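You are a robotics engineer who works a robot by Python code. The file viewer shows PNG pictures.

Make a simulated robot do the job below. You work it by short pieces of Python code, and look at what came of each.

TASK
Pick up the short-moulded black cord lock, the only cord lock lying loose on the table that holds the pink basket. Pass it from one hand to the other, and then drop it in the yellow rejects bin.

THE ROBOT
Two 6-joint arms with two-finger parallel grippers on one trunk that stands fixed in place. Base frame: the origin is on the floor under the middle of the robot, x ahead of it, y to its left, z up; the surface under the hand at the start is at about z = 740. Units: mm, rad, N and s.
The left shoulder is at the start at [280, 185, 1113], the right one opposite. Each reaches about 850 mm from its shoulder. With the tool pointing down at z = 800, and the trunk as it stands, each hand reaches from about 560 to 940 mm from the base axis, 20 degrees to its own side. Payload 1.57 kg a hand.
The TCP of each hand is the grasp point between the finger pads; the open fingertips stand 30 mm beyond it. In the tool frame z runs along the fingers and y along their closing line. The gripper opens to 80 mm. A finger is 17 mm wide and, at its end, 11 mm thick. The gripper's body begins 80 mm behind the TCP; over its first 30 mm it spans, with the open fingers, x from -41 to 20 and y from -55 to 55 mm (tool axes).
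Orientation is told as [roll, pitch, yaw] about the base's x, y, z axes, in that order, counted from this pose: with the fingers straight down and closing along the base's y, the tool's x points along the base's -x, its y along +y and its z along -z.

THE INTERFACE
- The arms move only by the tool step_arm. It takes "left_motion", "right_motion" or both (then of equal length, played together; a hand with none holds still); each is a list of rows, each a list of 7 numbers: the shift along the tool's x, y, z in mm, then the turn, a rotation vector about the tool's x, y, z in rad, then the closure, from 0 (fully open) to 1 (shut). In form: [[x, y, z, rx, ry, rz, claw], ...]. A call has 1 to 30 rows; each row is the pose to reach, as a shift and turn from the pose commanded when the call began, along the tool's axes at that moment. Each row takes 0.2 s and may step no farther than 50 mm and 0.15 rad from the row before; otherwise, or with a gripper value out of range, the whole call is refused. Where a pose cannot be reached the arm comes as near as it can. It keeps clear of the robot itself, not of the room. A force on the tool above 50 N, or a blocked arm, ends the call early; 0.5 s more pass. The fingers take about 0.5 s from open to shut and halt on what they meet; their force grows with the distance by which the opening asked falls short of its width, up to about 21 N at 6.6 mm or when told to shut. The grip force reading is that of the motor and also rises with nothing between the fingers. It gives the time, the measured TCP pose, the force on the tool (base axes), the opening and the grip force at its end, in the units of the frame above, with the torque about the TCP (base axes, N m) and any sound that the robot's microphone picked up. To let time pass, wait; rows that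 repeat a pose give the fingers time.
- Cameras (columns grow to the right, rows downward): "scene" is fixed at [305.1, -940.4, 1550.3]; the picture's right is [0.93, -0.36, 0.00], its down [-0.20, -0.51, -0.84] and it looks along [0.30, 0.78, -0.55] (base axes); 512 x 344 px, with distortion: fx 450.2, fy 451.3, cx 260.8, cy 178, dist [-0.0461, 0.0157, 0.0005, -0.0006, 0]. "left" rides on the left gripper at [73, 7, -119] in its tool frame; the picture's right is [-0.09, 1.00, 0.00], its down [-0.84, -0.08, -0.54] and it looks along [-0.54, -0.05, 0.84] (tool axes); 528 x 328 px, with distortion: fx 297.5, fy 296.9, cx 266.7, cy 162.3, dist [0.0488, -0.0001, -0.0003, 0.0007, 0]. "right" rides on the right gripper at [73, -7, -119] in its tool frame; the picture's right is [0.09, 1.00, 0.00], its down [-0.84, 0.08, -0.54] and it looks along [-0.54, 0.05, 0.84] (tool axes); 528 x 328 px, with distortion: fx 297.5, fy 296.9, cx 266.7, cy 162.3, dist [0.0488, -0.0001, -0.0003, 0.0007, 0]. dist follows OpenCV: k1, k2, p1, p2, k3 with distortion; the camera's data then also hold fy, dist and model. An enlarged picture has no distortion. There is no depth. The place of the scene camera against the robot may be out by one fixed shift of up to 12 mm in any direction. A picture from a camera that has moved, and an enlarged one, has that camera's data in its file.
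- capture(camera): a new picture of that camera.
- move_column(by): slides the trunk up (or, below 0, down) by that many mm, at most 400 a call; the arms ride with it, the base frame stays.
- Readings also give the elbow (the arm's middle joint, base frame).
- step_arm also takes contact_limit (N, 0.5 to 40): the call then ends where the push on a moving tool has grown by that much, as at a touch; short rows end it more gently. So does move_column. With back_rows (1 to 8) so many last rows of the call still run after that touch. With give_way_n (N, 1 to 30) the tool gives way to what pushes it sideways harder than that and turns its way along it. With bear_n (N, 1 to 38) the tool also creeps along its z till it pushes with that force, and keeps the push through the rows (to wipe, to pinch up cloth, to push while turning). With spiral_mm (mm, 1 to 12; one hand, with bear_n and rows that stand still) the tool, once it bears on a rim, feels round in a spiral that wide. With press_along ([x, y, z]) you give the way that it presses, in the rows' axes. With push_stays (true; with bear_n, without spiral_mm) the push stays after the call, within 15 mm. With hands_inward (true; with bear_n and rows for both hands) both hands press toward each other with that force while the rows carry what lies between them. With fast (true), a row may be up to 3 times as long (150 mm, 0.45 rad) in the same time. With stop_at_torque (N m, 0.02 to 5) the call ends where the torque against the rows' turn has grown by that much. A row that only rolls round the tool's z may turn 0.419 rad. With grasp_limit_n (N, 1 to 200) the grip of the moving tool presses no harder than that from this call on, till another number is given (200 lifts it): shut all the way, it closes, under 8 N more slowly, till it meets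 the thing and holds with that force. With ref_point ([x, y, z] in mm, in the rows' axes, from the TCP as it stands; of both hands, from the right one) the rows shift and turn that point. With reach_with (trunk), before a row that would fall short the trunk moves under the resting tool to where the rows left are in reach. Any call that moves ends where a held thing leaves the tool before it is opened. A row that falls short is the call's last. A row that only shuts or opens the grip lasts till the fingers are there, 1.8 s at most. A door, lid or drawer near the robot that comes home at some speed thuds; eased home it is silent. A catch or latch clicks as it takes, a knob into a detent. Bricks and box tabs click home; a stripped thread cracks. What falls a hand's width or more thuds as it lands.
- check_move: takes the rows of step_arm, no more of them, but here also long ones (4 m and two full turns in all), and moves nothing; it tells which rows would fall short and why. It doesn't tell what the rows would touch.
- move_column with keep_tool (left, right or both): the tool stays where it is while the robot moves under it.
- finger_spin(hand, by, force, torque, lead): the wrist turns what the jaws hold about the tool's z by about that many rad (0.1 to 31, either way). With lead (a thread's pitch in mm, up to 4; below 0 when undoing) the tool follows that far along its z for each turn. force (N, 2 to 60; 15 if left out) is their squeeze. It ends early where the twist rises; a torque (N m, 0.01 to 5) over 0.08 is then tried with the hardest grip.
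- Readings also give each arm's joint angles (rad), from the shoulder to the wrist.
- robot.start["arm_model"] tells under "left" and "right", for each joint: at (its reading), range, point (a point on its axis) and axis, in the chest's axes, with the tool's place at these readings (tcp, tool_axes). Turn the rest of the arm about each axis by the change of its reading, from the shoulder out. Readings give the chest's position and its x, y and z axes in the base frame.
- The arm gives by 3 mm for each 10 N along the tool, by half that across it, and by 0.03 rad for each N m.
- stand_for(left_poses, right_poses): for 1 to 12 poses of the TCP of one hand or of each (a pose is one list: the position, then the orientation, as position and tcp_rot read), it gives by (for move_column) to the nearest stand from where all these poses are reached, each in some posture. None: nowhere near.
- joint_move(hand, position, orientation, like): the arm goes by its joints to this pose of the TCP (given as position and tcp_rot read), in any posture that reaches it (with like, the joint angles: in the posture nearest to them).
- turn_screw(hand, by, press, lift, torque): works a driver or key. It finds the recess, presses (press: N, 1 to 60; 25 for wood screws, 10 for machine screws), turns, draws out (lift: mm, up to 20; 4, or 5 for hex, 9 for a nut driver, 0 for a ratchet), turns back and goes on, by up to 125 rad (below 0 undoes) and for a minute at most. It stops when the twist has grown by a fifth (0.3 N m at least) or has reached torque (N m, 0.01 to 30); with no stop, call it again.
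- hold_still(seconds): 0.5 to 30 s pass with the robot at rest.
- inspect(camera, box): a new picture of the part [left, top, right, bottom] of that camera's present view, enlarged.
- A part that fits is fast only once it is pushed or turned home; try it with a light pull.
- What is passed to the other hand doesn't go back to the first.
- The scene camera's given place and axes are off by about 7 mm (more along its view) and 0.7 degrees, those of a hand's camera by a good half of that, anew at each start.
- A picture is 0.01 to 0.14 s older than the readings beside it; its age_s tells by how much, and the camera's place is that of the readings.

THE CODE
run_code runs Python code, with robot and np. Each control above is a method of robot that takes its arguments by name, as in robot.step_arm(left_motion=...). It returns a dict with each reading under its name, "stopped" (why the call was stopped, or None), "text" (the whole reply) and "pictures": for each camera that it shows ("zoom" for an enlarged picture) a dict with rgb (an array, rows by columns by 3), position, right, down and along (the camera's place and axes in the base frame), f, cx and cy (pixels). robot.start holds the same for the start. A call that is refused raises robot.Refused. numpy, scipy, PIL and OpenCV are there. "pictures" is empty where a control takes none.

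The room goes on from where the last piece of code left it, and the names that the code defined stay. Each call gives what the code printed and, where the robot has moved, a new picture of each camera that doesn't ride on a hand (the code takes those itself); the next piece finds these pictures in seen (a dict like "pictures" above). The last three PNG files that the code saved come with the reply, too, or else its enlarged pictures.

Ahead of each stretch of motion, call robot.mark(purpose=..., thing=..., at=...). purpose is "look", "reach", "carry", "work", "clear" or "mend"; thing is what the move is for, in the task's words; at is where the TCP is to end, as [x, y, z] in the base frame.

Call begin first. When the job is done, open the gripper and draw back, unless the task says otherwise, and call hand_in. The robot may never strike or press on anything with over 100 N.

Request:
begin()

```text
The code runs in /workdir/runs/start0.
time_s: 0.0
left_position: [593.4, 136.7, 1042.5]
left_tcp_rot: [0.001, 0.0, 0.001]
left_contact_force: [-0.3, -0.2, -0.5]
left_ft_torque: [0.01, 0.02, 0.04]
left_opening: 80.2
left_grip_force: 0.1
left_joint angles: [-0.154, 0.126, 0.0, 2.175, 0.0, 0.843, 0.154]
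left_elbow: [358.2, 173.6, 1435.2]
right_position: [512.1, -301.8, 1099.4]
right_tcp_rot: [0.0, -0.001, 0.001]
right_contact_force: [0.1, -0.1, 0.1]
right_ft_torque: [0.0, 0.01, 0.01]
right_opening: 80.2
right_grip_force: 0.0
right_joint angles: [0.466, -0.133, 0.0, 2.243, 0.0, 1.033, -0.466]
right_elbow: [272.1, -180.9, 1444.6]
trunk travel left (down, up): [-708.0, 282.0]
chest position: [280.0, -0.0, 1113.9]
chest axes: [[1.0, 0.0, -0.0001], [0.0, 1.0, 0.0], [0.0001, 0.0, 1.0]]
at 0 s; pictures: scene
```

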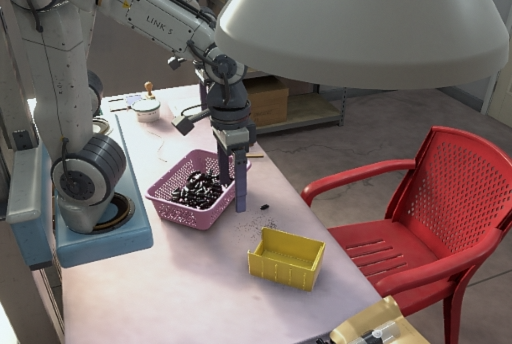

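```python
from PIL import Image
import json
print({k:v for k,v in robot.start.items() if k not in('pictures','text')})
def save(p,n,s=1):
    im=Image.fromarray(p['rgb']); 
    if s!=1: im=im.resize((int(im.width*s),int(im.height*s)),Image.LANCZOS)
    im.save(n)
r=robot.capture(camera='left'); L0=r['pictures']['left']; save(L0,'l.png',2)
r=robot.capture(camera='right'); R0=r['pictures']['right']; save(R0,'r.png',2)
r=robot.inspect(camera='scene',box=[215,170,335,250]); Z0=r['pictures']['zoom']; save(Z0,'z.png')
for p in (L0,R0,Z0): print({k:v for k,v in p.items() if k!='rgb'}, p['rgb'].shape)
```

```text
{'stopped': None, 'time_s': 0.0, 'left_position': [593.4, 136.7, 1042.5], 'left_tcp_rot': [0.001, 0.0, 0.001], 'left_contact_force': [-0.3, -0.2, -0.5], 'left_ft_torque': [0.01, 0.02, 0.04], 'left_opening': 80.2, 'left_grip_force': 0.1, 'left_joint angles': [-0.154, 0.126, 0.0, 2.175, 0.0, 0.843, 0.154], 'left_elbow': [358.2, 173.6, 1435.2], 'right_position': [512.1, -301.8, 1099.4], 'right_tcp_rot': [0.0, -0.001, 0.001], 'right_contact_force': [0.1, -0.1, 0.1], 'right_ft_torque': [0.0, 0.01, 0.01], 'right_opening': 80.2, 'right_grip_force': 0.0, 'right_joint angles': [0.466, -0.133, 0.0, 2.243, 0.0, 1.033, -0.466], 'right_elbow': [272.1, -180.9, 1444.6], 'trunk travel left (down, up)': [-708.0, 282.0], 'chest position': [280.0, -0.0, 1113.9], 'chest axes': [[1.0, 0.0, -0.0001], [0.0, 1.0, 0.0], [0.0001, 0.0, 1.0]], 'arm_model': {'left': {'at': [-0.15324, 0.12549, 0.0, 2.17398, 0.0, 0.8423, 0.15324], 'range': [[-1.95477, 1.95477], [-0.31416, 2.70526], [0.0, 0.0], [0.03491, 2.56563], [-2.86234, 2.86234], [-2.00713, 2.00713], [-3.00197, 3.00197]], 'point': [[-0.1, 185.0, -99.9], [-0.1, 185.0, 0.1], [12.1, 183.1, 97.9], [75.3, 173.4, 321.7], [167.4, 159.1, 286.1], [313.6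, 136.6, 154.2], [313.6, 136.6, 84.2]], 'axis': [[-0.0001, 0.0, 1.0], [0.1527, 0.9883, 0.0], [0.0, 0.0, 0.0], [0.1527, 0.9883, 0.0], [-0.7374, 0.1139, 0.6657], [0.1527, 0.9883, 0.0], [-0.0001, 0.0, 1.0]], 'slides': [False, False, False, False, False, False, False], 'tcp': [313.6, 136.6, -70.8], 'tool_axes': [[-1.0, 0.0001, -0.0001], [0.0001, 1.0, 0.0], [0.0001, 0.0, -1.0]]}, 'right': {'at': [0.4667, -0.13317, 0.0, 2.24222, -0.00017, 1.03254, -0.46653], 'range': [[-1.95477, 1.95477], [-0.31416, 2.70526], [0.0, 0.0], [0.03491, 2.56563], [-2.86234, 2.86234], [-2.00713, 2.00713], [-3.00197, 3.00197]], 'point': [[-0.1, -185.0, -99.9], [-0.1, -185.0, 0.1], [-11.8, -179.1, 97.8], [-7.6, -181.2, 330.5], [80.1, -225.4, 313.2], [232.1, -301.9, 211.6], [232.1, -301.9, 141.6]], 'axis': [[0.0001, 0.0, -1.0], [0.4499, 0.8931, 0.0], [0.0, 0.0, 0.0], [0.4499, 0.8931, 0.0], [0.7668, -0.3863, -0.5126], [0.4499, 0.8931, -0.0001], [0.0001, -0.0001, -1.0]], 'slides': [False, False, False, False, False, False, False], 'tcp': [232.1, -302.0, -13.4], 'tool_axes': [[-1.0, 0.0, -0.0001], [0.0, 1.0, -0.0001], [0.0001, -0.0001, -1.0]]}}}
{'position': array([ 519.7,  143.3, 1161.7]), 'right': array([ 9.250e-02,  9.957e-01, -6.000e-04]), 'down': array([ 0.8373, -0.0775,  0.5412]), 'along': array([ 0.5387, -0.0505, -0.8409]), 'f': 297.5, 'cx': 266.7, 'cy': 162.3, 'fy': 296.9, 'dist': array([ 0.0488, -0.0001, -0.0003,  0.0007,  0.    ]), 'model': 'radial', 'age_s': 0.101} (328, 528, 3)
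{'position': array([ 438.5, -308.5, 1218.2]), 'right': array([-9.260e-02,  9.958e-01,  2.000e-04]), 'down': array([0.8369, 0.0777, 0.5417]), 'along': array([ 0.5394,  0.0503, -0.8405]), 'f': 297.5, 'cx': 266.7, 'cy': 162.3, 'fy': 296.9, 'dist': array([ 0.0488, -0.0001, -0.0003,  0.0007,  0.    ]), 'model': 'radial', 'age_s': 0.116} (328, 528, 3)
{'position': array([ 305.1, -940.4, 1550.3]), 'right': array([ 0.9315, -0.3637,  0.    ]), 'down': array([-0.1993, -0.5103, -0.8366]), 'along': array([ 0.3043,  0.7793, -0.5479]), 'f': 1918.2, 'cx': 195.1, 'cy': 36.4, 'age_s': 0.114} (346, 512, 3)
at 0 s; pictures: l.png, r.png, z.png
```

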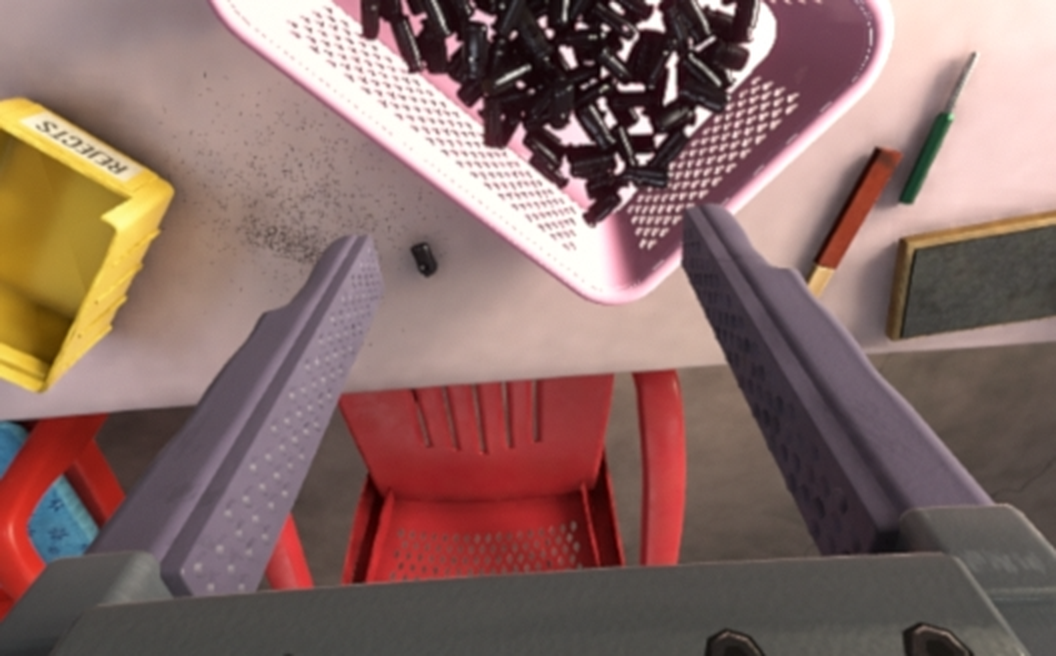

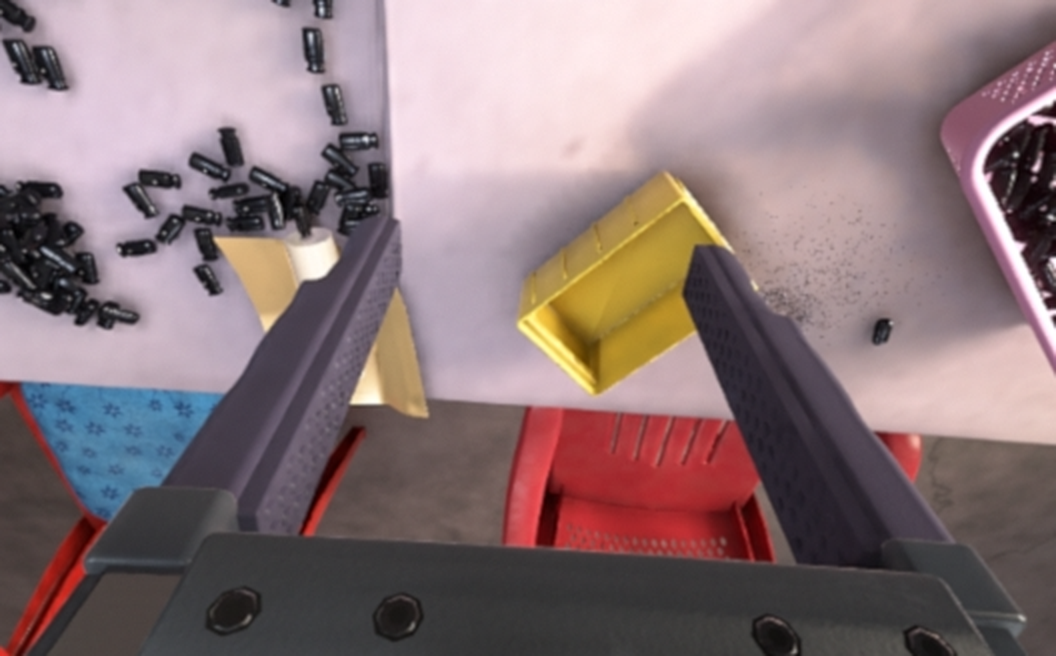

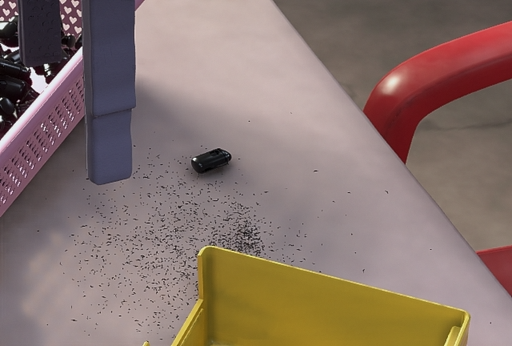

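```python
r=robot.inspect(camera='left',box=[182,110,242,150]); ZL=r['pictures']['zoom']; save(ZL,'l.png',2)
r=robot.inspect(camera='right',box=[411,145,471,185]); ZR=r['pictures']['zoom']; save(ZR,'r.png',2)
r=robot.inspect(camera='scene',box=[241,192,289,224]); ZS=r['pictures']['zoom']; save(ZS,'z.png',2)
for p in (ZL,ZR,ZS): print({k:v for k,v in p.items() if k!='rgb'}, p['rgb'].shape)
```

```text
{'position': array([ 519.7,  143.3, 1161.7]), 'right': array([ 9.250e-02,  9.957e-01, -6.000e-04]), 'down': array([ 0.8373, -0.0775,  0.5412]), 'along': array([ 0.5387, -0.0505, -0.8409]), 'f': 2438.1, 'cx': 710.9, 'cy': 428.7, 'age_s': 0.101} (328, 528, 3)
{'position': array([ 438.5, -308.5, 1218.2]), 'right': array([-9.260e-02,  9.958e-01,  2.000e-04]), 'down': array([0.8369, 0.0777, 0.5417]), 'along': array([ 0.5394,  0.0503, -0.8405]), 'f': 2467.8, 'cx': -1155.3, 'cy': 141.7, 'age_s': 0.116} (328, 528, 3)
{'position': array([ 305.1, -940.4, 1550.3]), 'right': array([ 0.9315, -0.3637,  0.    ]), 'down': array([-0.1993, -0.5103, -0.8366]), 'along': array([ 0.3043,  0.7793, -0.5479]), 'f': 4802.4, 'cx': 211.0, 'cy': -146.7, 'age_s': 0.114} (346, 512, 3)
at 0 s; pictures: l.png, r.png, z.png
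```

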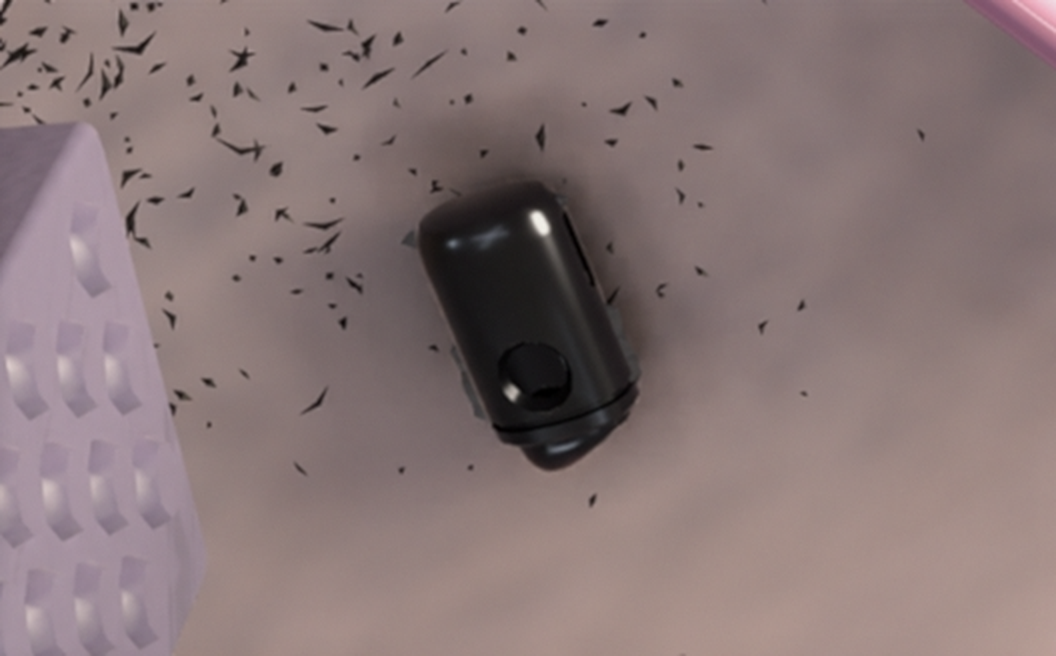

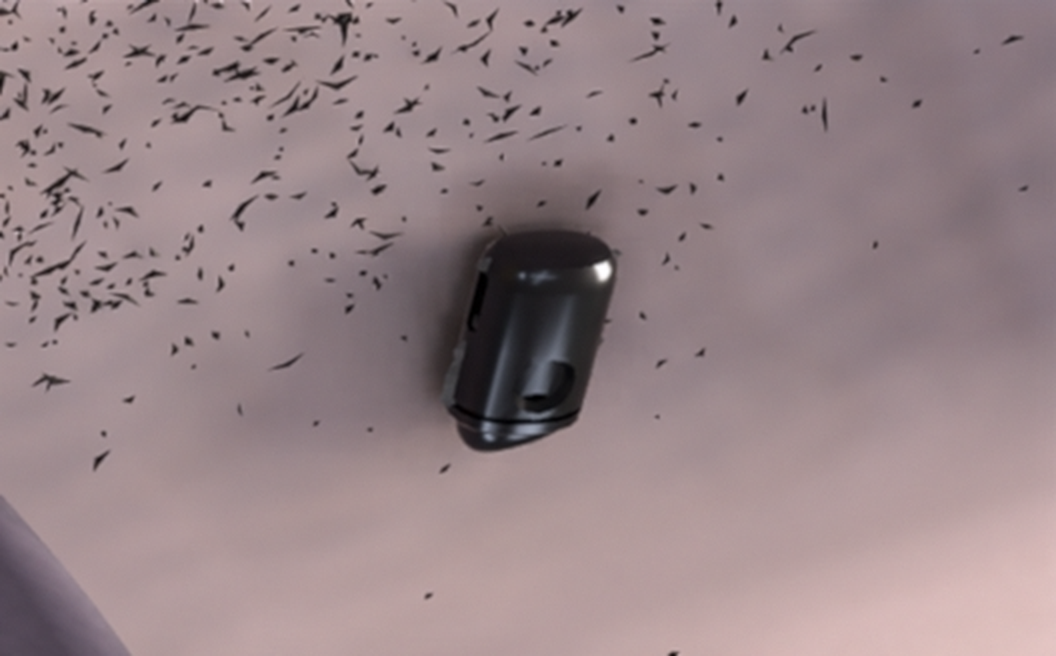

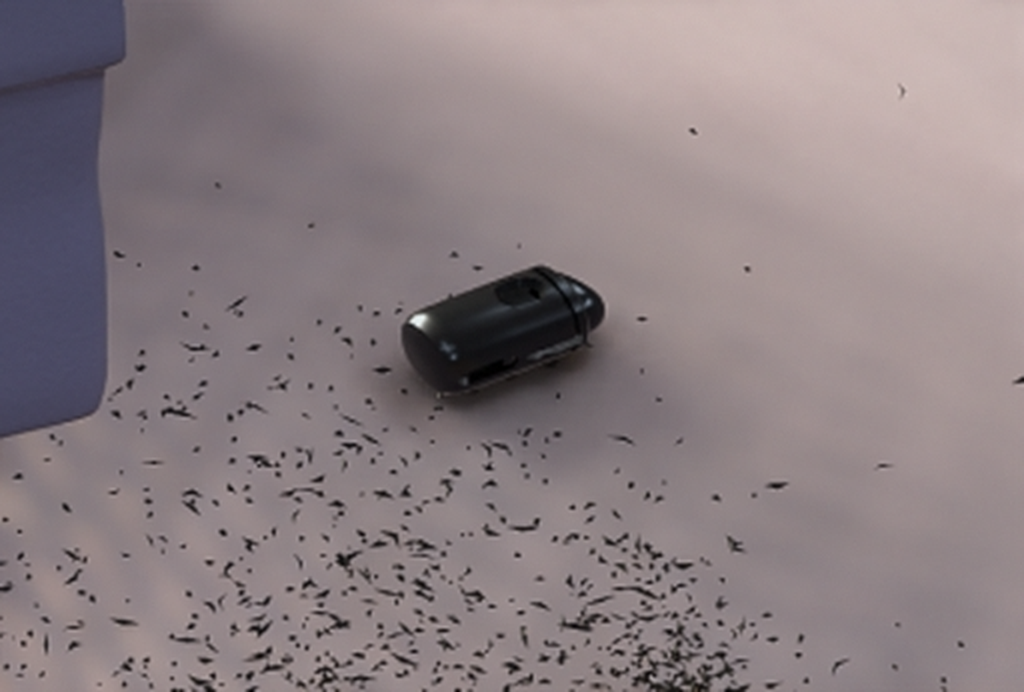

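```python
import cv2
from scipy.spatial.transform import Rotation as Ro
def ray(p,u,v):
    if 'dist' in p:
        K=np.array([[p['f'],0,p['cx']],[0,p.get('fy',p['f']),p['cy']],[0,0,1]])
        x,y=cv2.undistortPoints(np.array([[[u,v]]],float),K,np.array(p['dist']))[0,0]
    else:
        x=(u-p['cx'])/p['f'];y=(v-p['cy'])/p['f']
    d=np.array(p['right'])*x+np.array(p['down'])*y+np.array(p['along'])
    return np.array(p['position'],float),d/np.linalg.norm(d)
def tri(rs):
    A=sum(np.eye(3)-np.outer(d,d) for o,d in rs);b=sum((np.eye(3)-np.outer(d,d))@o for o,d in rs)
    X=np.linalg.solve(A,b)
    return X.round(1),[round(float(np.linalg.norm(np.cross(X-o,d))),1) for o,d in rs]
def onz(r,z):
    o,d=r;return (o+d*(z-o[2])/d[2]).round(1)
def h(p,uv,s=2): return ray(p,(uv[0]+.5)/s-.5,(uv[1]+.5)/s-.5)
Lp=[(535,375),(593,499),(471,467),(401,469),(301,468),(316,403),(804,393),(762,327),(802,304)]
Rp=[(548,386),(445,468),(370,429),(316,423),(240,409),(288,363),(657,416),(661,362),(700,353)]
Sp=[(519,290),(642,318),(642,371),(659,399),(679,440),(622,439),(519,245),(478,267),(454,254)]
for a,b,c in zip(Lp,Rp,Sp):
    print(tri([h(ZL,a),h(ZR,b)]),tri([h(ZL,a),h(ZR,b),h(ZS,c)]))
for z in (745,):
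  for a in [(420,235),(550,188),(497,435),(638,385),(555,470),(480,197),(567,415)]:
    print(a,onz(h(ZL,a),z))
```

```text
(array([718.8,  41.7, 756.2]), [0.0, 0.0]) (array([711.9,  41.8, 760.6]), [4.4, 5.5, 8.6])
(array([737.4,  42.2, 745.9]), [0.1, 0.1]) (array([730.3,  42.3, 750.5]), [4.5, 5.4, 8.4])
(array([732.7,  31.2, 746.2]), [0.1, 0.1]) (array([725.8,  31.4, 750.4]), [4.5, 5.3, 8.5])
(array([732.3,  24.5, 746.4]), [0.0, 0.0]) (array([725.5,  24.7, 750.4]), [4.4, 5.2, 8.4])
(array([731.2,  15. , 746.4]), [0.1, 0.1]) (array([724.5,  15.3, 750.4]), [4.5, 5.1, 8.4])
(array([724.4,  18. , 746.6]), [0.1, 0.1]) (array([717.6,  18.3, 750.5]), [4.6, 5.3, 8.7])
(array([728.3,  64.3, 745.3]), [0.0, 0.0]) (array([721. ,  64.1, 750.4]), [4.5, 5.7, 8.7])
(array([720.9,  61.5, 745.5]), [0.0, 0.0]) (array([713.8,  61.4, 750.4]), [4.6, 5.6, 8.7])
(array([719.2,  65.6, 745.2]), [0.2, 0.2]) (array([711.9,  65.4, 750.3]), [4.5, 5.9, 8.9])
(420, 235) [708.7  31.  745. ]
(550, 188) [705.1  44.  745. ]
(497, 435) [730.2  34.1 745. ]
(638, 385) [726.2  48.5 745. ]
(555, 470) [734.5  38.9 745. ]
(480, 197) [705.4  37.4 745. ]
(567, 415) [728.7  41.2 745. ]
at 0 s; pictures: none, as the robot has not moved
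```

```python
r=robot.inspect(camera='scene',box=[225,215,345,300]); ZB=r['pictures']['zoom']; save(ZB,'z.png',2)
r=robot.inspect(camera='right',box=[235,75,415,205]); ZBR=r['pictures']['zoom']; save(ZBR,'r.png',2)
S0=robot.capture(camera='scene')['pictures']['scene']; save(S0,'s.png',2)
```

```text
at 0 s; pictures: z.png, r.png, s.png
```

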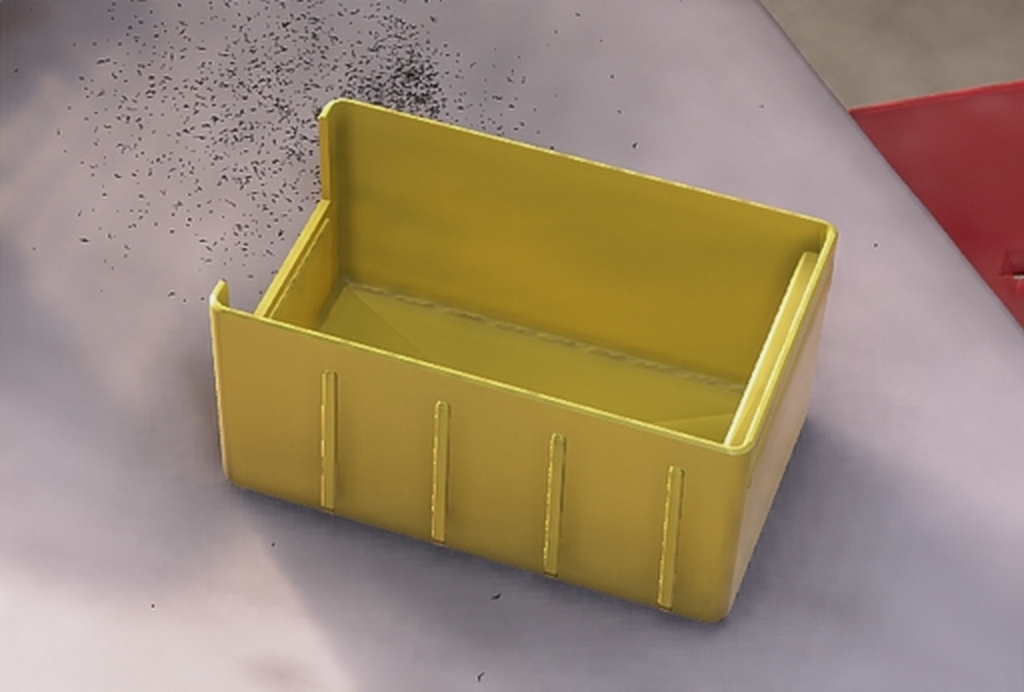

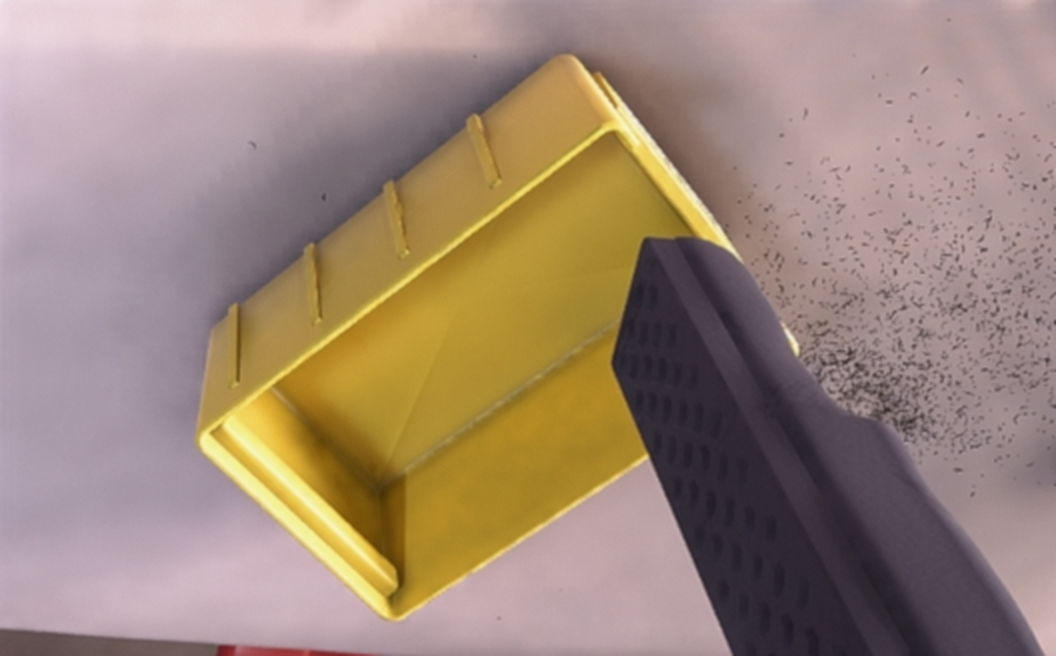

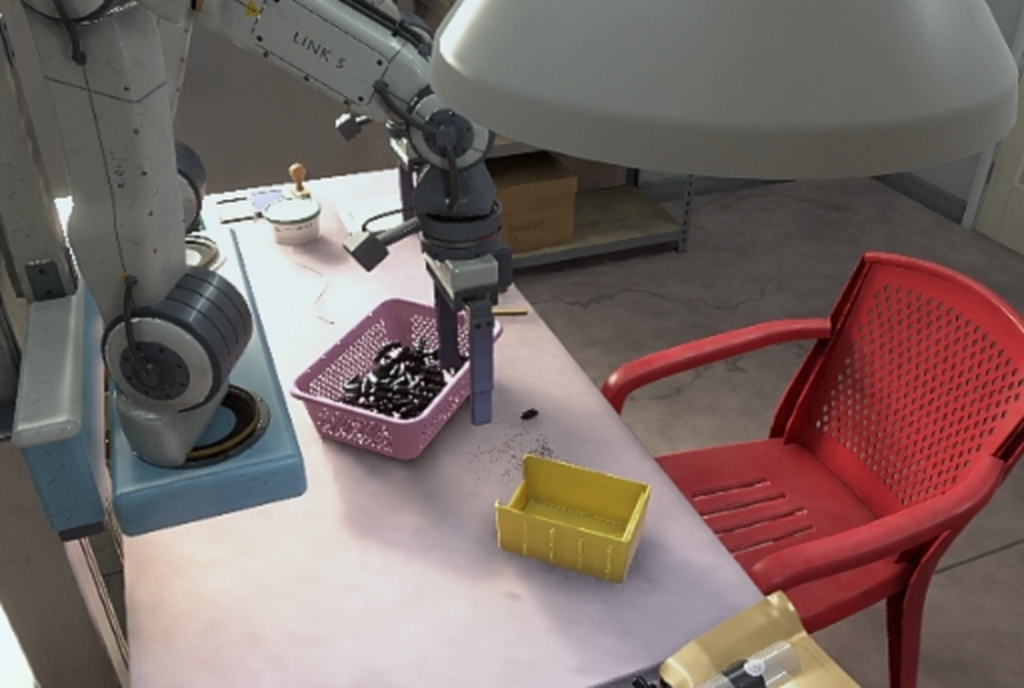

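```python
for a,b in [((218,305),(610,125)),((745,452),(202,440)),((833,226),(394,615))]:
    print('bin',tri([h(ZB,a),h(ZBR,b)]), onz(h(ZBR,b),818))
print(onz(h(ZB,(330,102)),818), onz(h(L0,(115,222)),818), onz(h(L0,(42,390)),818), tri([h(L0,(42,390)),h(ZBR,(394,615))]))
# basket rim
for z in (820,835):
  print([onz(h(L0,a),z).tolist() for a in [(215,10),(400,160),(570,290),(610,303),(660,290)]])
  print([onz(h(R0,a),z).tolist() for a in [(968,180),(1055,370)]])
# lamp rim
for z in (1450,1400,1370):
    P=np.array([onz(h(S0,a),z) for a in [(432,85),(480,125),(560,155),(680,175),(800,180),(900,172),(980,150),(1018,115)]])
    A=np.c_[2*P[:,:2],np.ones(len(P))];s=np.linalg.lstsq(A,(P[:,:2]**2).sum(1),rcond=None)[0]
    print('lamp',z,s[:2].round(),np.sqrt(s[2]+s[0]**2+s[1]**2).round())
R00=np.diag([-1.,1,-1])
def Rm(rpy): return Ro.from_euler('xyz',rpy).as_matrix()@R00
def rpy(R): return Ro.from_matrix(R@R00.T).as_euler('xyz')
AM=robot.start['arm_model']
def fk(hand,q,chest=np.array([280,0,1113.9])):
    m=AM[hand];R=np.eye(3);t=np.zeros(3);pts=[]
    for i in range(7):
        a=np.array(m['axis'][i]);p=np.array(m['point'][i]);pts.append(R@p+t+chest)
        if np.linalg.norm(a)<.5: continue
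        Ri=Ro.from_rotvec(a/np.linalg.norm(a)*(q[i]-m['at'][i])).as_matrix()
        t=t+R@(p-Ri@p);R=R@Ri
    return R@np.array(m['tcp'])+t+chest,R@np.array(m['tool_axes']).T,np.array(pts)
from scipy.optimize import least_squares
def ik(hand,P,R,q0=None):
    m=AM[hand];q0=np.array(m['at'] if q0 is None else q0);idx=[0,1,3,4,5,6]
    def f(x):
        q=np.zeros(7);q[idx]=x;p,r,_=fk(hand,q);return np.r_[p-P,200*Ro.from_matrix(r@R.T).as_rotvec()]
    rg=np.array(m['range'])[idx]
    s=least_squares(f,q0[idx],bounds=(rg[:,0],rg[:,1]));q=np.zeros(7);q[idx]=s.x
    return q.round(2),round(float(np.linalg.norm(s.fun)),1),fk(hand,q)[2][[3,5]].round()
print(ik('left',[727,42,775],Rm([0,0,.17])))
for P in ([680,-30,930],[700,-20,900],[660,0,950]):
    print(P,Rm([-np.pi/4,0,0])[:,2]); print(ik('left',P,Rm([-np.pi/4,0,0]))); print(ik('right',P,Rm([np.pi/4,0,0])))
print(ik('right',[690,-190,850],Rm([0,0,0])))
```

```text
bin (array([ 572.3, -193.7,  824.9]), [6.3, 6.3]) [ 581.5 -191.   818. ]
bin (array([ 689.3, -296.7,  819.4]), [4.9, 4.9]) [ 696.1 -295.9  818. ]
bin (array([ 751.8, -227.3,  824.4]), [3.1, 3.1]) [ 760.9 -224.9  818. ]
[ 632.7 -114.3  818. ] [ 642.5 -123.1  818. ] [ 762.6 -233.3  818. ] (array([ 757.3, -226.1,  823.9]), [0.9, 0.9])
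[[537.2, -18.6, 820.0], [618.6, 56.4, 820.0], [713.4, 149.0, 820.0], [725.8, 174.9, 820.0], [718.9, 207.7, 820.0]]
[[551.5, -5.3, 820.0], [698.3, 137.7, 820.0]]
[[536.4, -11.5, 835.0], [614.3, 60.2, 835.0], [704.9, 148.7, 835.0], [716.8, 173.5, 835.0], [710.2, 204.9, 835.0]]
[[547.3, -16.7, 835.0], [688.5, 120.9, 835.0]]
lamp 1450 [ 506. -634.] 111.0
lamp 1400 [ 606. -482.] 166.0
lamp 1370 [ 666. -390.] 199.0
(array([-0.31,  1.06,  0.  ,  1.6 ,  0.  ,  0.48,  0.48]), 0.0, array([[ 570.,   92., 1243.],
       [ 727.,   42., 1000.]]))
[680, -30, 930] [ 0.         -0.70710678 -0.70710678]
(array([-0.14,  0.73,  0.  ,  1.96,  1.27,  0.82, -0.94]), 0.0, array([[ 523.,  151., 1336.],
       [ 680.,  129., 1089.]]))
(array([ 0.01,  0.72,  0.  ,  1.98,  1.16,  0.88, -0.98]), 0.0, array([[ 523., -187., 1337.],
       [ 680., -189., 1089.]]))
[700, -20, 900] [ 0.         -0.70710678 -0.70710678]
(array([-0.11,  0.84,  0.  ,  1.87,  1.26,  0.83, -0.97]), 0.0, array([[ 546.,  156., 1308.],
       [ 700.,  139., 1059.]]))
(array([-0.01,  0.83,  0.  ,  1.88,  1.19,  0.87, -0.99]), 0.0, array([[ 546., -181., 1309.],
       [ 700., -179., 1059.]]))
[660, 0, 950] [ 0.         -0.70710678 -0.70710678]
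(array([-0.07,  0.64,  0.  ,  2.06,  1.22,  0.85, -0.96]), 0.0, array([[ 503.,  170., 1357.],
       [ 660.,  159., 1109.]]))
(array([-0.07,  0.64,  0.  ,  2.06,  1.22,  0.85, -0.97]), 0.0, array([[ 503., -170., 1357.],
       [ 660., -159., 1109.]]))
(array([ 0.01,  0.77,  0.  ,  1.93, -0.  ,  0.44, -0.01]), 0.0, array([[ 535., -188., 1324.],
       [ 690., -190., 1075.]]))
at 0 s; pictures: none, as the robot has not moved
```

```python
from scipy.spatial.transform import Slerp
cmd={hd:[np.array(robot.start[hd+'_position'],float),Rm([0,0,0]),0.0] for hd in('left','right')}
def sm(t): t=np.clip(t,0,1); return t*t*(3-2*t)
def path(hd,P,R,c,n,via=(),rw=(0,1),cw=(0,1),pw=(0,1)):
    P0,R0_,c0=cmd[hd];C=[P0]+[np.array(v,float) for v in via]+[np.array(P,float)]
    rv=Ro.from_matrix(R0_.T@R).as_rotvec();rows=[]
    for i in range(1,n+1):
        t=i/n;s=sm((t-pw[0])/(pw[1]-pw[0]));Q=np.array(C)
        while len(Q)>1: Q=Q[:-1]*(1-s)+Q[1:]*s
        rows.append([*(R0_.T@(Q[0]-P0)),*(rv*sm((t-rw[0])/(rw[1]-rw[0]))),c0+(c-c0)*sm((t-cw[0])/(cw[1]-cw[0]))])
    return [[float(x) for x in r] for r in rows]
def go(left=None,right=None,**kw):
    global last
    a={}
    if left: a['left_motion']=left
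    if right: a['right_motion']=right
    r=robot.step_arm(**a,**kw);last=r
    for hd,rows in(('left',left),('right',right)):
        if rows:
            P0,R0_,_=cmd[hd];e=rows[-1]
            cmd[hd]=[P0+R0_@np.array(e[:3]),R0_@Ro.from_rotvec(e[3:6]).as_matrix(),e[6]]
            if r['stopped']: cmd[hd][:2]=[np.array(r[hd+'_position'],float),Rm(r[hd+'_tcp_rot'])]
    print('stopped',r['stopped'],'t',r['time_s'],{k:v for k,v in r.items() if 'sound' in k})
    for hd in('left','right'): print(hd,cmd[hd][0].round(1),[r.get(hd+'_'+k) for k in('position','tcp_rot','contact_force','opening','grip_force')])
    return r
T=[725,42,825]
rows=path('left',T,Rm([0,0,.16]),.55,12,via=[[715,48,960]])
print(robot.check_move(left_motion=rows)['text'])
robot.mark(purpose='reach',thing='short-moulded black cord lock',at=T)
r=go(left=rows)
print(r['text'], r['pictures'].keys())
L1=robot.capture(camera='left')['pictures']['left'];save(L1,'l.png',2)
def proj(p,X):
    d=np.array(X,float)-p['position'];x=d@p['right']/(d@p['along']);y=d@p['down']/(d@p['along'])
    k=1+p['dist'][0]*(x*x+y*y) if 'dist' in p else 1
    return np.array([p['cx']+p['f']*x*k,p['cy']+p.get('fy',p['f'])*y*k])
def zoom(cam,X,w,name=None):
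    p=robot.capture(camera=cam)['pictures'][cam];u,v=proj(p,X);H,W=p['rgb'].shape[:2];hh=w*H/W
    z=robot.inspect(camera=cam,box=[int(max(0,u-w/2)),int(max(0,v-hh/2)),int(min(W,u+w/2)),int(min(H,v+hh/2))])['pictures']['zoom']
    if name: save(z,name,2)
    return z
ZL1=zoom('left',[720,41,750],150,'z.png')
```

```text
every row is in reach
stopped None t 3.0 {}
left [725.  42. 825.] [[725.3, 40.9, 823.4], [0.005, 0.0, 0.159], [-0.6, -0.5, -0.2], 35.9, 0.0]
right [ 512.1 -301.8 1099.4] [[512.2, -301.8, 1099.3], [0.0, -0.001, 0.001], [0.3, -0.6, -0.8], 80.2, 0.1]
time_s: 3.0
left_position: [725.3, 40.9, 823.4]
left_tcp_rot: [0.005, 0.0, 0.159]
left_contact_force: [-0.6, -0.5, -0.2]
left_ft_torque: [0.03, 0.0, -0.02]
left_opening: 35.9
left_grip_force: 0.0
left_joint angles: [-0.312, 0.935, 0.0, 1.656, -0.005, 0.552, 0.476]
left_elbow: [551.8, 94.2, 1281.6]
right_position: [512.2, -301.8, 1099.3]
right_tcp_rot: [0.0, -0.001, 0.001]
right_contact_force: [0.3, -0.6, -0.8]
right_ft_torque: [0.0, -0.02, 0.0]
right_opening: 80.2
right_grip_force: 0.1
right_joint angles: [0.466, -0.133, 0.0, 2.243, 0.0, 1.031, -0.466]
right_elbow: [274.5, -179.7, 1445.8]
left joints allow a turn about the tool's z of: [3.491, -2.443]
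trunk travel left (down, up): [-708.0, 282.0]
chest position: [280.0, -0.0, 1113.9]
chest axes: [[1.0, 0.0, -0.0001], [0.0, 1.0, 0.0], [0.0001, 0.0, 1.0]] dict_keys([])
at 3 s; pictures: scene, l.png, z.png
```

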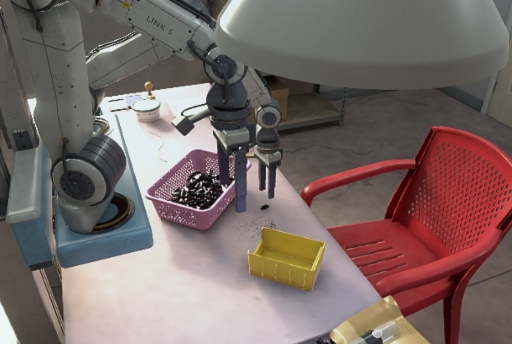

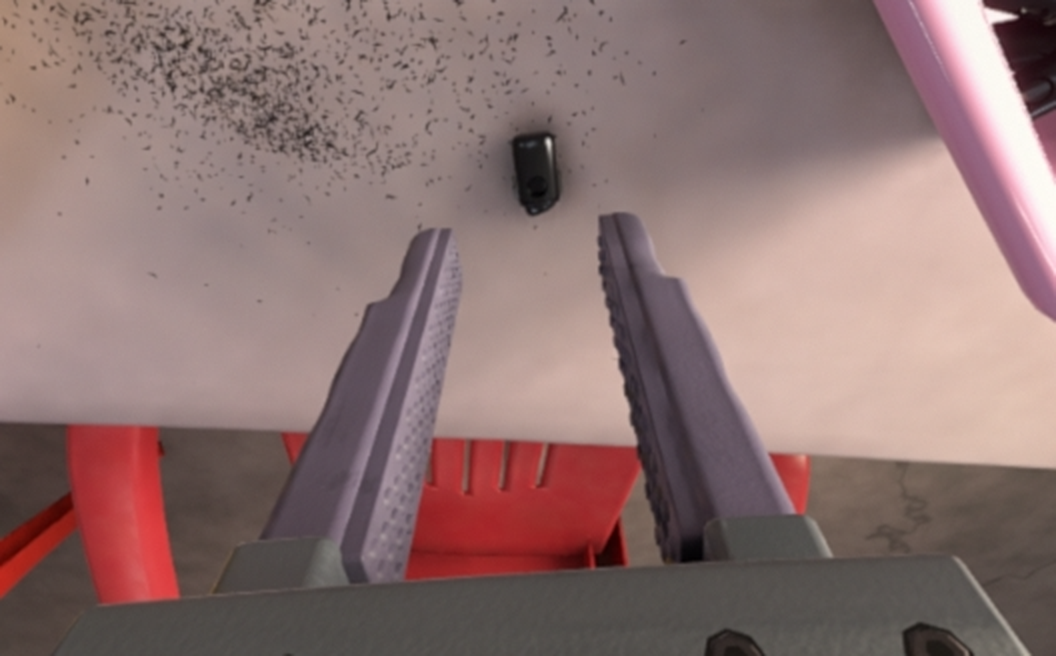

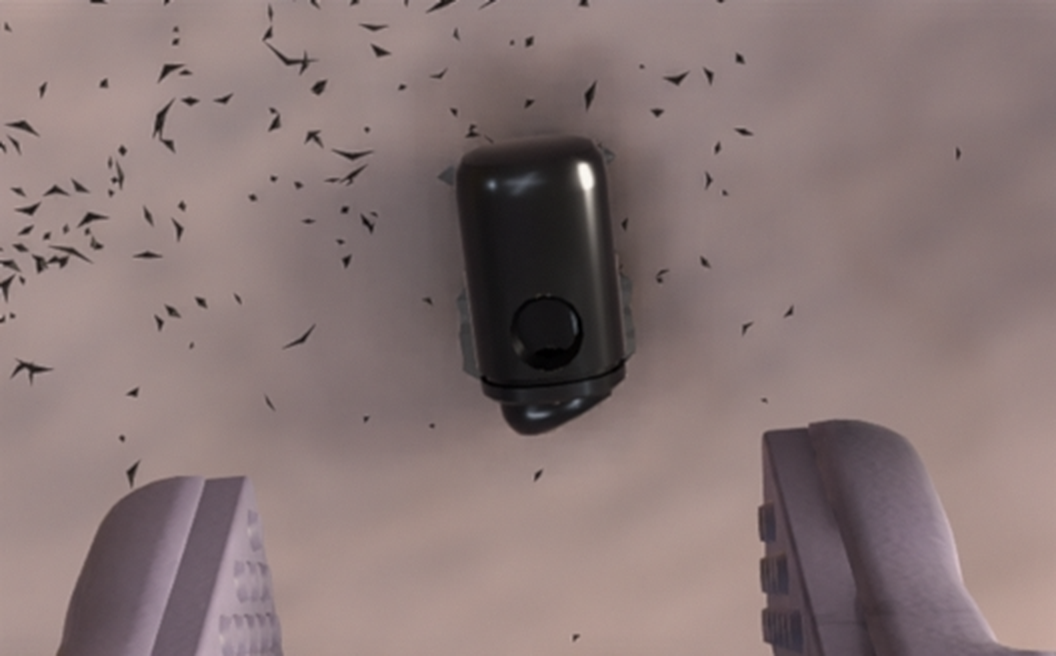

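```python
L1p=[(547,331),(538,475),(432,425),(366,419),(269,402),(300,338),(764,400),(746,328),(790,311)]
for a,b,c in zip(Lp,Rp,L1p):
    print(tri([h(ZL,a),h(ZL1,c)]),tri([h(ZR,b),h(ZL1,c)]))
def pose(r,hd): return np.array(r[hd+'_position'],float),Rm(r[hd+'_tcp_rot'])
P1,Rr1=pose(last,'left')
def toolray(rr,P,R): return R.T@(rr[0]-P),R.T@rr[1]
def onax(rr,ax,val): o,d=rr;return (o+d*(val-o[ax])/d[ax]).round(1)
for a,y in (((246,477),-18),((764,431),18)):
    rr=toolray(h(ZL1,a),P1,Rr1);print('tip',onax(rr,1,y),onax(rr,2,30),onax(rr,0,8.5))
ZS1=zoom('scene',[715,41,790],100,'z.png')
ZR1=zoom('right',[722,41,780],110,'r.png')
```

```text
(array([717.5,  42.2, 758.3]), [0.2, 0.2]) (array([718.6,  42.1, 755.8]), [0.4, 0.4])
(array([736.1,  42.7, 748.2]), [0.2, 0.2]) (array([737.4,  42.7, 745.3]), [0.3, 0.3])
(array([731.1,  31.9, 749.1]), [0.3, 0.3]) (array([732.7,  31.7, 745.5]), [0.3, 0.3])
(array([730.4,  25.4, 749.8]), [0.1, 0.1]) (array([732.4,  25.1, 745.5]), [0.3, 0.3])
(array([729.2,  16.1, 750.3]), [0.2, 0.2]) (array([731.2,  15.4, 745.7]), [0.3, 0.3])
(array([722.4,  19. , 750.4]), [0.1, 0.1]) (array([724.4,  18.5, 745.9]), [0.4, 0.4])
(array([727.3,  64.5, 746.8]), [0.3, 0.3]) (array([728.1,  64.6, 745. ]), [0.4, 0.4])
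(array([719.9,  61.8, 747.3]), [0.2, 0.2]) (array([720.8,  61.9, 745. ]), [0.4, 0.4])
(array([718. ,  65.8, 746.9]), [0.2, 0.2]) (array([719. ,  65.9, 745. ]), [0.5, 0.5])
tip [ 17.6 -18.   14.1] [ 10.9 -21.   30. ] [  8.5 -22.   35.6]
tip [15.5 18.  19.2] [11.  18.8 30. ] [ 8.5 19.3 35.9]
at 3 s; pictures: z.png, r.png
```

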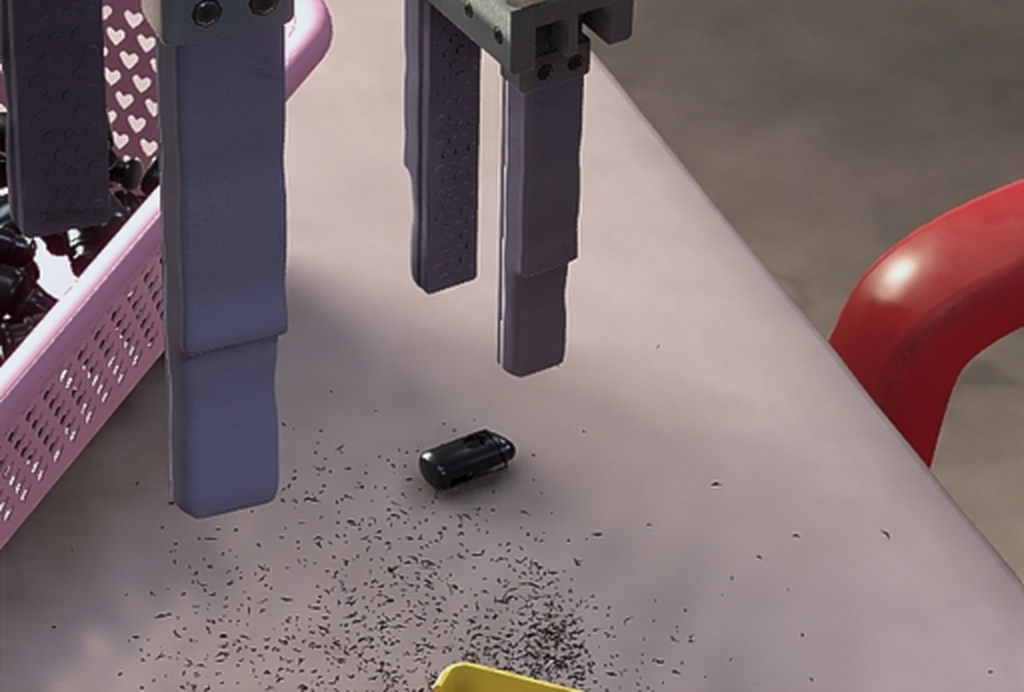

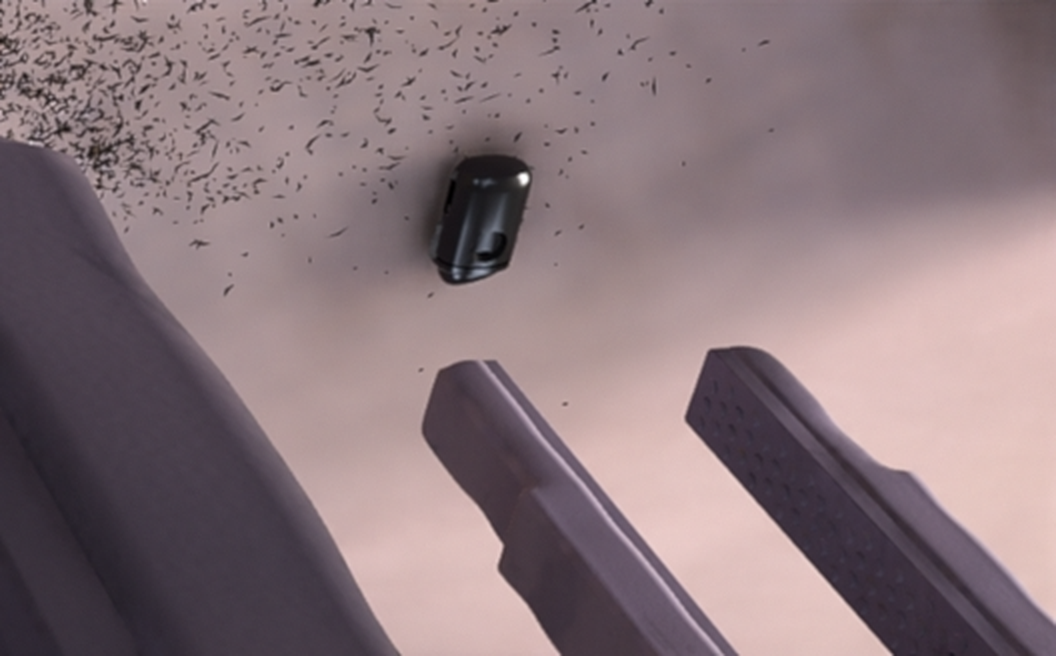

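```python
for a,b in (((246,477),(496,361)),((764,431),(708,350))):
    X,e=tri([h(ZL1,a),h(ZR1,b)]);print(X,e,(Rr1.T@(X-P1)).round(1))
print(onax(toolray(h(ZR1,(685,417)),P1,Rr1),2,(Rr1.T@(X-P1))[2]))
print('hole',tri([h(ZL1,(547,331)),h(ZR1,(492,246))]))
# own fingertips of right hand
Pr,Rr=pose(last,'right')
ZRa=zoom('right',Pr+Rr@[0,40,25],90,'r.png');ZRb=zoom('right',Pr+Rr@[0,-40,25],90,'z.png')
ZLa=zoom('left',P1+Rr1@[0,0,25],130,'l.png')
```

```text
[715.3  19.3 800.2] [0.5, 0.5] [ 13.3 -19.9  23.1]
[710.   56.9 799.1] [0.7, 0.7] [12.6 18.1 24.4]
[-3.2 18.1 24.4]
hole (array([718.4,  42.1, 756. ]), [0.4, 0.4])
at 3 s; pictures: r.png, z.png, l.png
```

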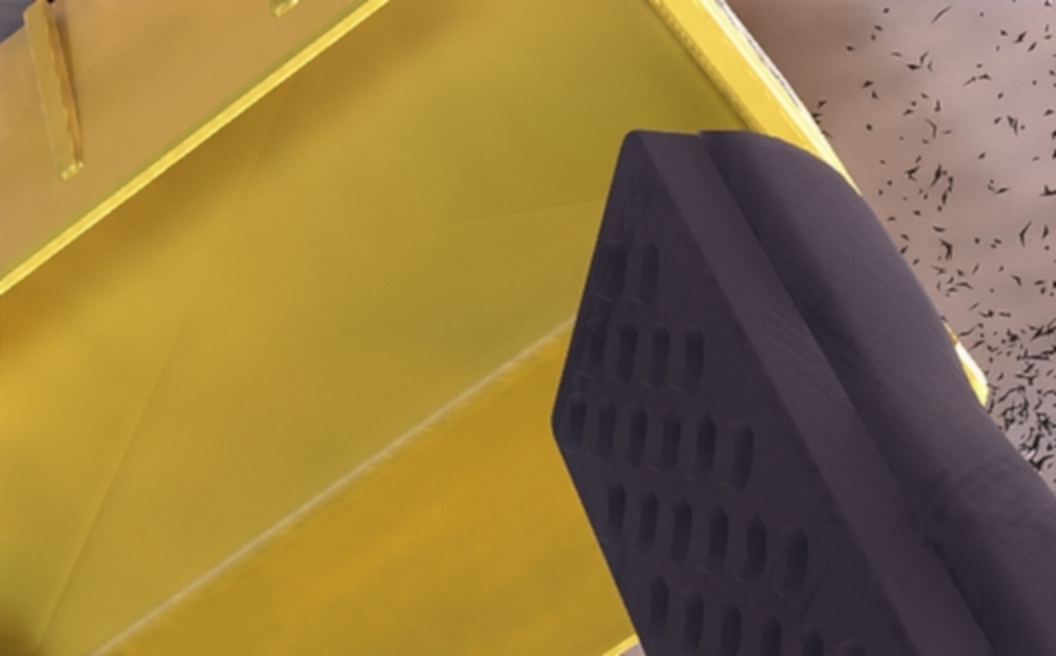

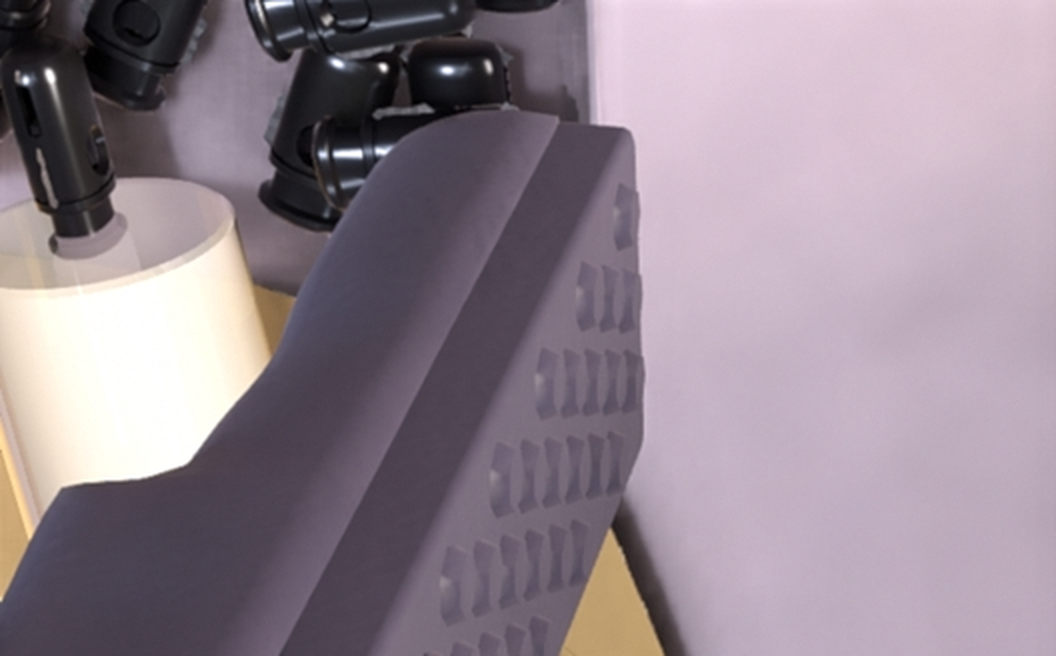

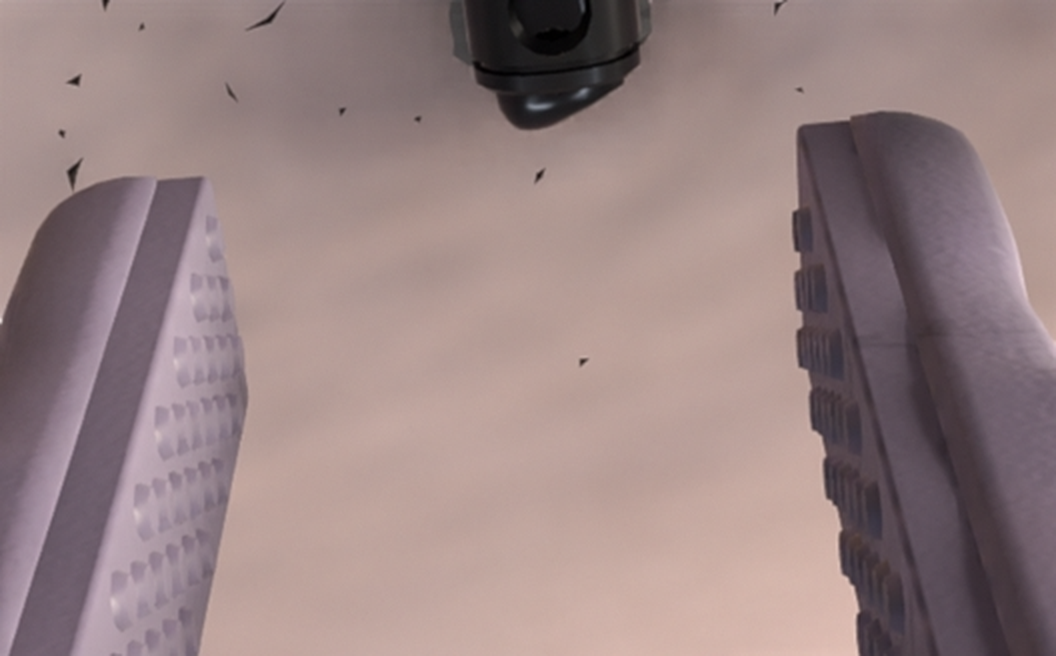

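```python
def camM(p): return np.array([p['right'],p['down'],p['along']]).T
def cray(p,uv,e):
    o,d=h(p,uv);M=camM(p);return o+M@e[:3],M@Ro.from_rotvec(e[3:]).as_matrix()@np.linalg.solve(M,d)
P0l,R0l=pose(robot.start,'left')
obs=[] # cam, pic, uv, key
for i,(a,b,c,d) in enumerate(zip(Lp,Rp,Sp,L1p)):
    obs+=[(0,ZL,a,i),(1,ZR,b,i),(2,ZS,c,i),(0,ZL1,d,i)]
def F(P,R,op,sx,sy): return (P,R,op,sx,sy)
obs+=[(0,ZL1,(246,477),F(P1,Rr1,36,1,-1)),(0,ZL1,(764,431),F(P1,Rr1,36,1,1)),(0,ZLa,(248,400),F(P1,Rr1,36,-1,-1)),
 (1,ZR1,(496,361),F(P1,Rr1,36,1,-1)),(1,ZR1,(708,350),F(P1,Rr1,36,1,1)),(1,ZR1,(685,417),F(P1,Rr1,36,-1,1)),
 (2,ZS1,(429,294),F(P1,Rr1,36,1,1)),(2,ZS1,(476,279),F(P1,Rr1,36,-1,1)),
 (0,ZL,(92,122),F(P0l,R0l,80,1,-1)),(0,ZL,(208,560),F(P0l,R0l,80,-1,-1)),(0,L0,(686,208),F(P0l,R0l,80,1,1)),
 (1,ZRa,(627,130),F(Pr,Rr,80,1,1)),(1,ZRa,(551,424),F(Pr,Rr,80,-1,1)),(1,ZRb,(632,128),F(Pr,Rr,80,1,-1)),(1,ZRb,(644,440),F(Pr,Rr,80,-1,-1))]
def BA(obs,npt):
    X0=np.array([tri([h(o[1],o[2]) for o in obs if isinstance(o[3],int) and o[3]==i])[0] for i in range(npt)])
    def f(x):
        E=x[:18].reshape(3,6);g=x[18:21];X=x[21:].reshape(-1,3);res=[]
        for c,p,uv,k in obs:
            Q=X[k] if isinstance(k,int) else k[0]+k[1]@[k[3]*(8.2+g[0]),k[4]*(k[2]/2+.6+g[1]),30+g[2]]
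            o,d=cray(p,uv,E[c]);v=Q-o;res+=list((camM(p).T@(v-d*(v@d)))[:2]/(.15+np.linalg.norm(v)*.0005))
        for c,s in enumerate((.55,.55,1)): res+=list(E[c,:3]/(5*s if c<2 else 8))+list(E[c,3:]/(.008*s))
        res+=list(g/[.5,.5,.7]);return np.array(res)
    s=least_squares(f,np.r_[np.zeros(21),X0.ravel()],x_scale='jac')
    print('rms',np.sqrt((s.fun**2).mean()),abs(s.fun).max());return s.x[:18].reshape(3,6),s.x[18:21],s.x[21:].reshape(-1,3)
E,g,X=BA(obs,9);np.set_printoptions(suppress=True);print(E.round(4),g.round(2),X.round(1))
zt=X[1:,2].mean();zc=(zt+X[0,2])/2+.2
for n,a in [('side-',(457,185)),('side-',(478,370)),('side+',(606,175)),('side+',(624,360)),('nub',(525,432)),('collar',(484,392)),('collar',(625,378))]:
    q=onz(cray(ZL1,a,E[0]),zc);print(n,q,(Rr1.T@(q-P1)).round(1))
for n,a in [('end',(420,357)),('nub',(604,309)),('collar',(586,336))]:
    q=onz(cray(ZS,a,E[2]),zc);print(n,q,(Rr1.T@(q-P1)).round(1))
q=onz(cray(ZR,(550,250),E[1]),zc);print('end',q,(Rr1.T@(q-P1)).round(1))
q=onz(cray(ZL1,(530,155),E[0]),zc);print('end',q,(Rr1.T@(q-P1)).round(1))
```

```text
rms 0.5015867222634048 2.4590347403053134
[[ 0.2491  2.2016  6.7623  0.0051  0.0068  0.0006]
 [-3.1426  0.8311 -4.4311  0.0021 -0.0036 -0.    ]
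 [ 6.215   0.9072 -0.835  -0.0024  0.0089 -0.002 ]] [-0.08  0.37 -0.03] [[723.5  44.2 748.3]
 [742.6  44.8 737.7]
 [737.9  33.7 737.7]
 [737.6  27.  737.7]
 [736.5  17.3 737.8]
 [729.5  20.3 738. ]
 [733.   67.1 737.6]
 [725.6  64.3 737.7]
 [723.7  68.4 737.6]]
side- [711.9  35.1 743.2] [14.1 -4.  80.2]
side- [729.7  38.  743.2] [-3.9 -4.  80.2]
side+ [710.1  48.8 743.2] [13.8  9.8 80.3]
side+ [727.7  52.1 743.2] [-4.1 10.3 80.3]
nub [735.8  43.  743.2] [-10.7   0.   80.2]
collar [731.9  38.7 743.2] [-6.2 -3.6 80.2]
collar [729.5  52.4 743.2] [-6.  10.3 80.3]
end [707.5  41.1 743.2] [17.5  2.6 80.2]
nub [735.6  42.1 743.2] [-10.4  -0.8  80.2]
collar [730.8  37.3 743.2] [-4.9 -4.8 80.2]
end [708.5  40.8 743.2] [16.6  2.2 80.2]
end [708.7  41.7 743.2] [16.3  3.  80.2]
at 3 s; pictures: none, as the robot has not moved
```

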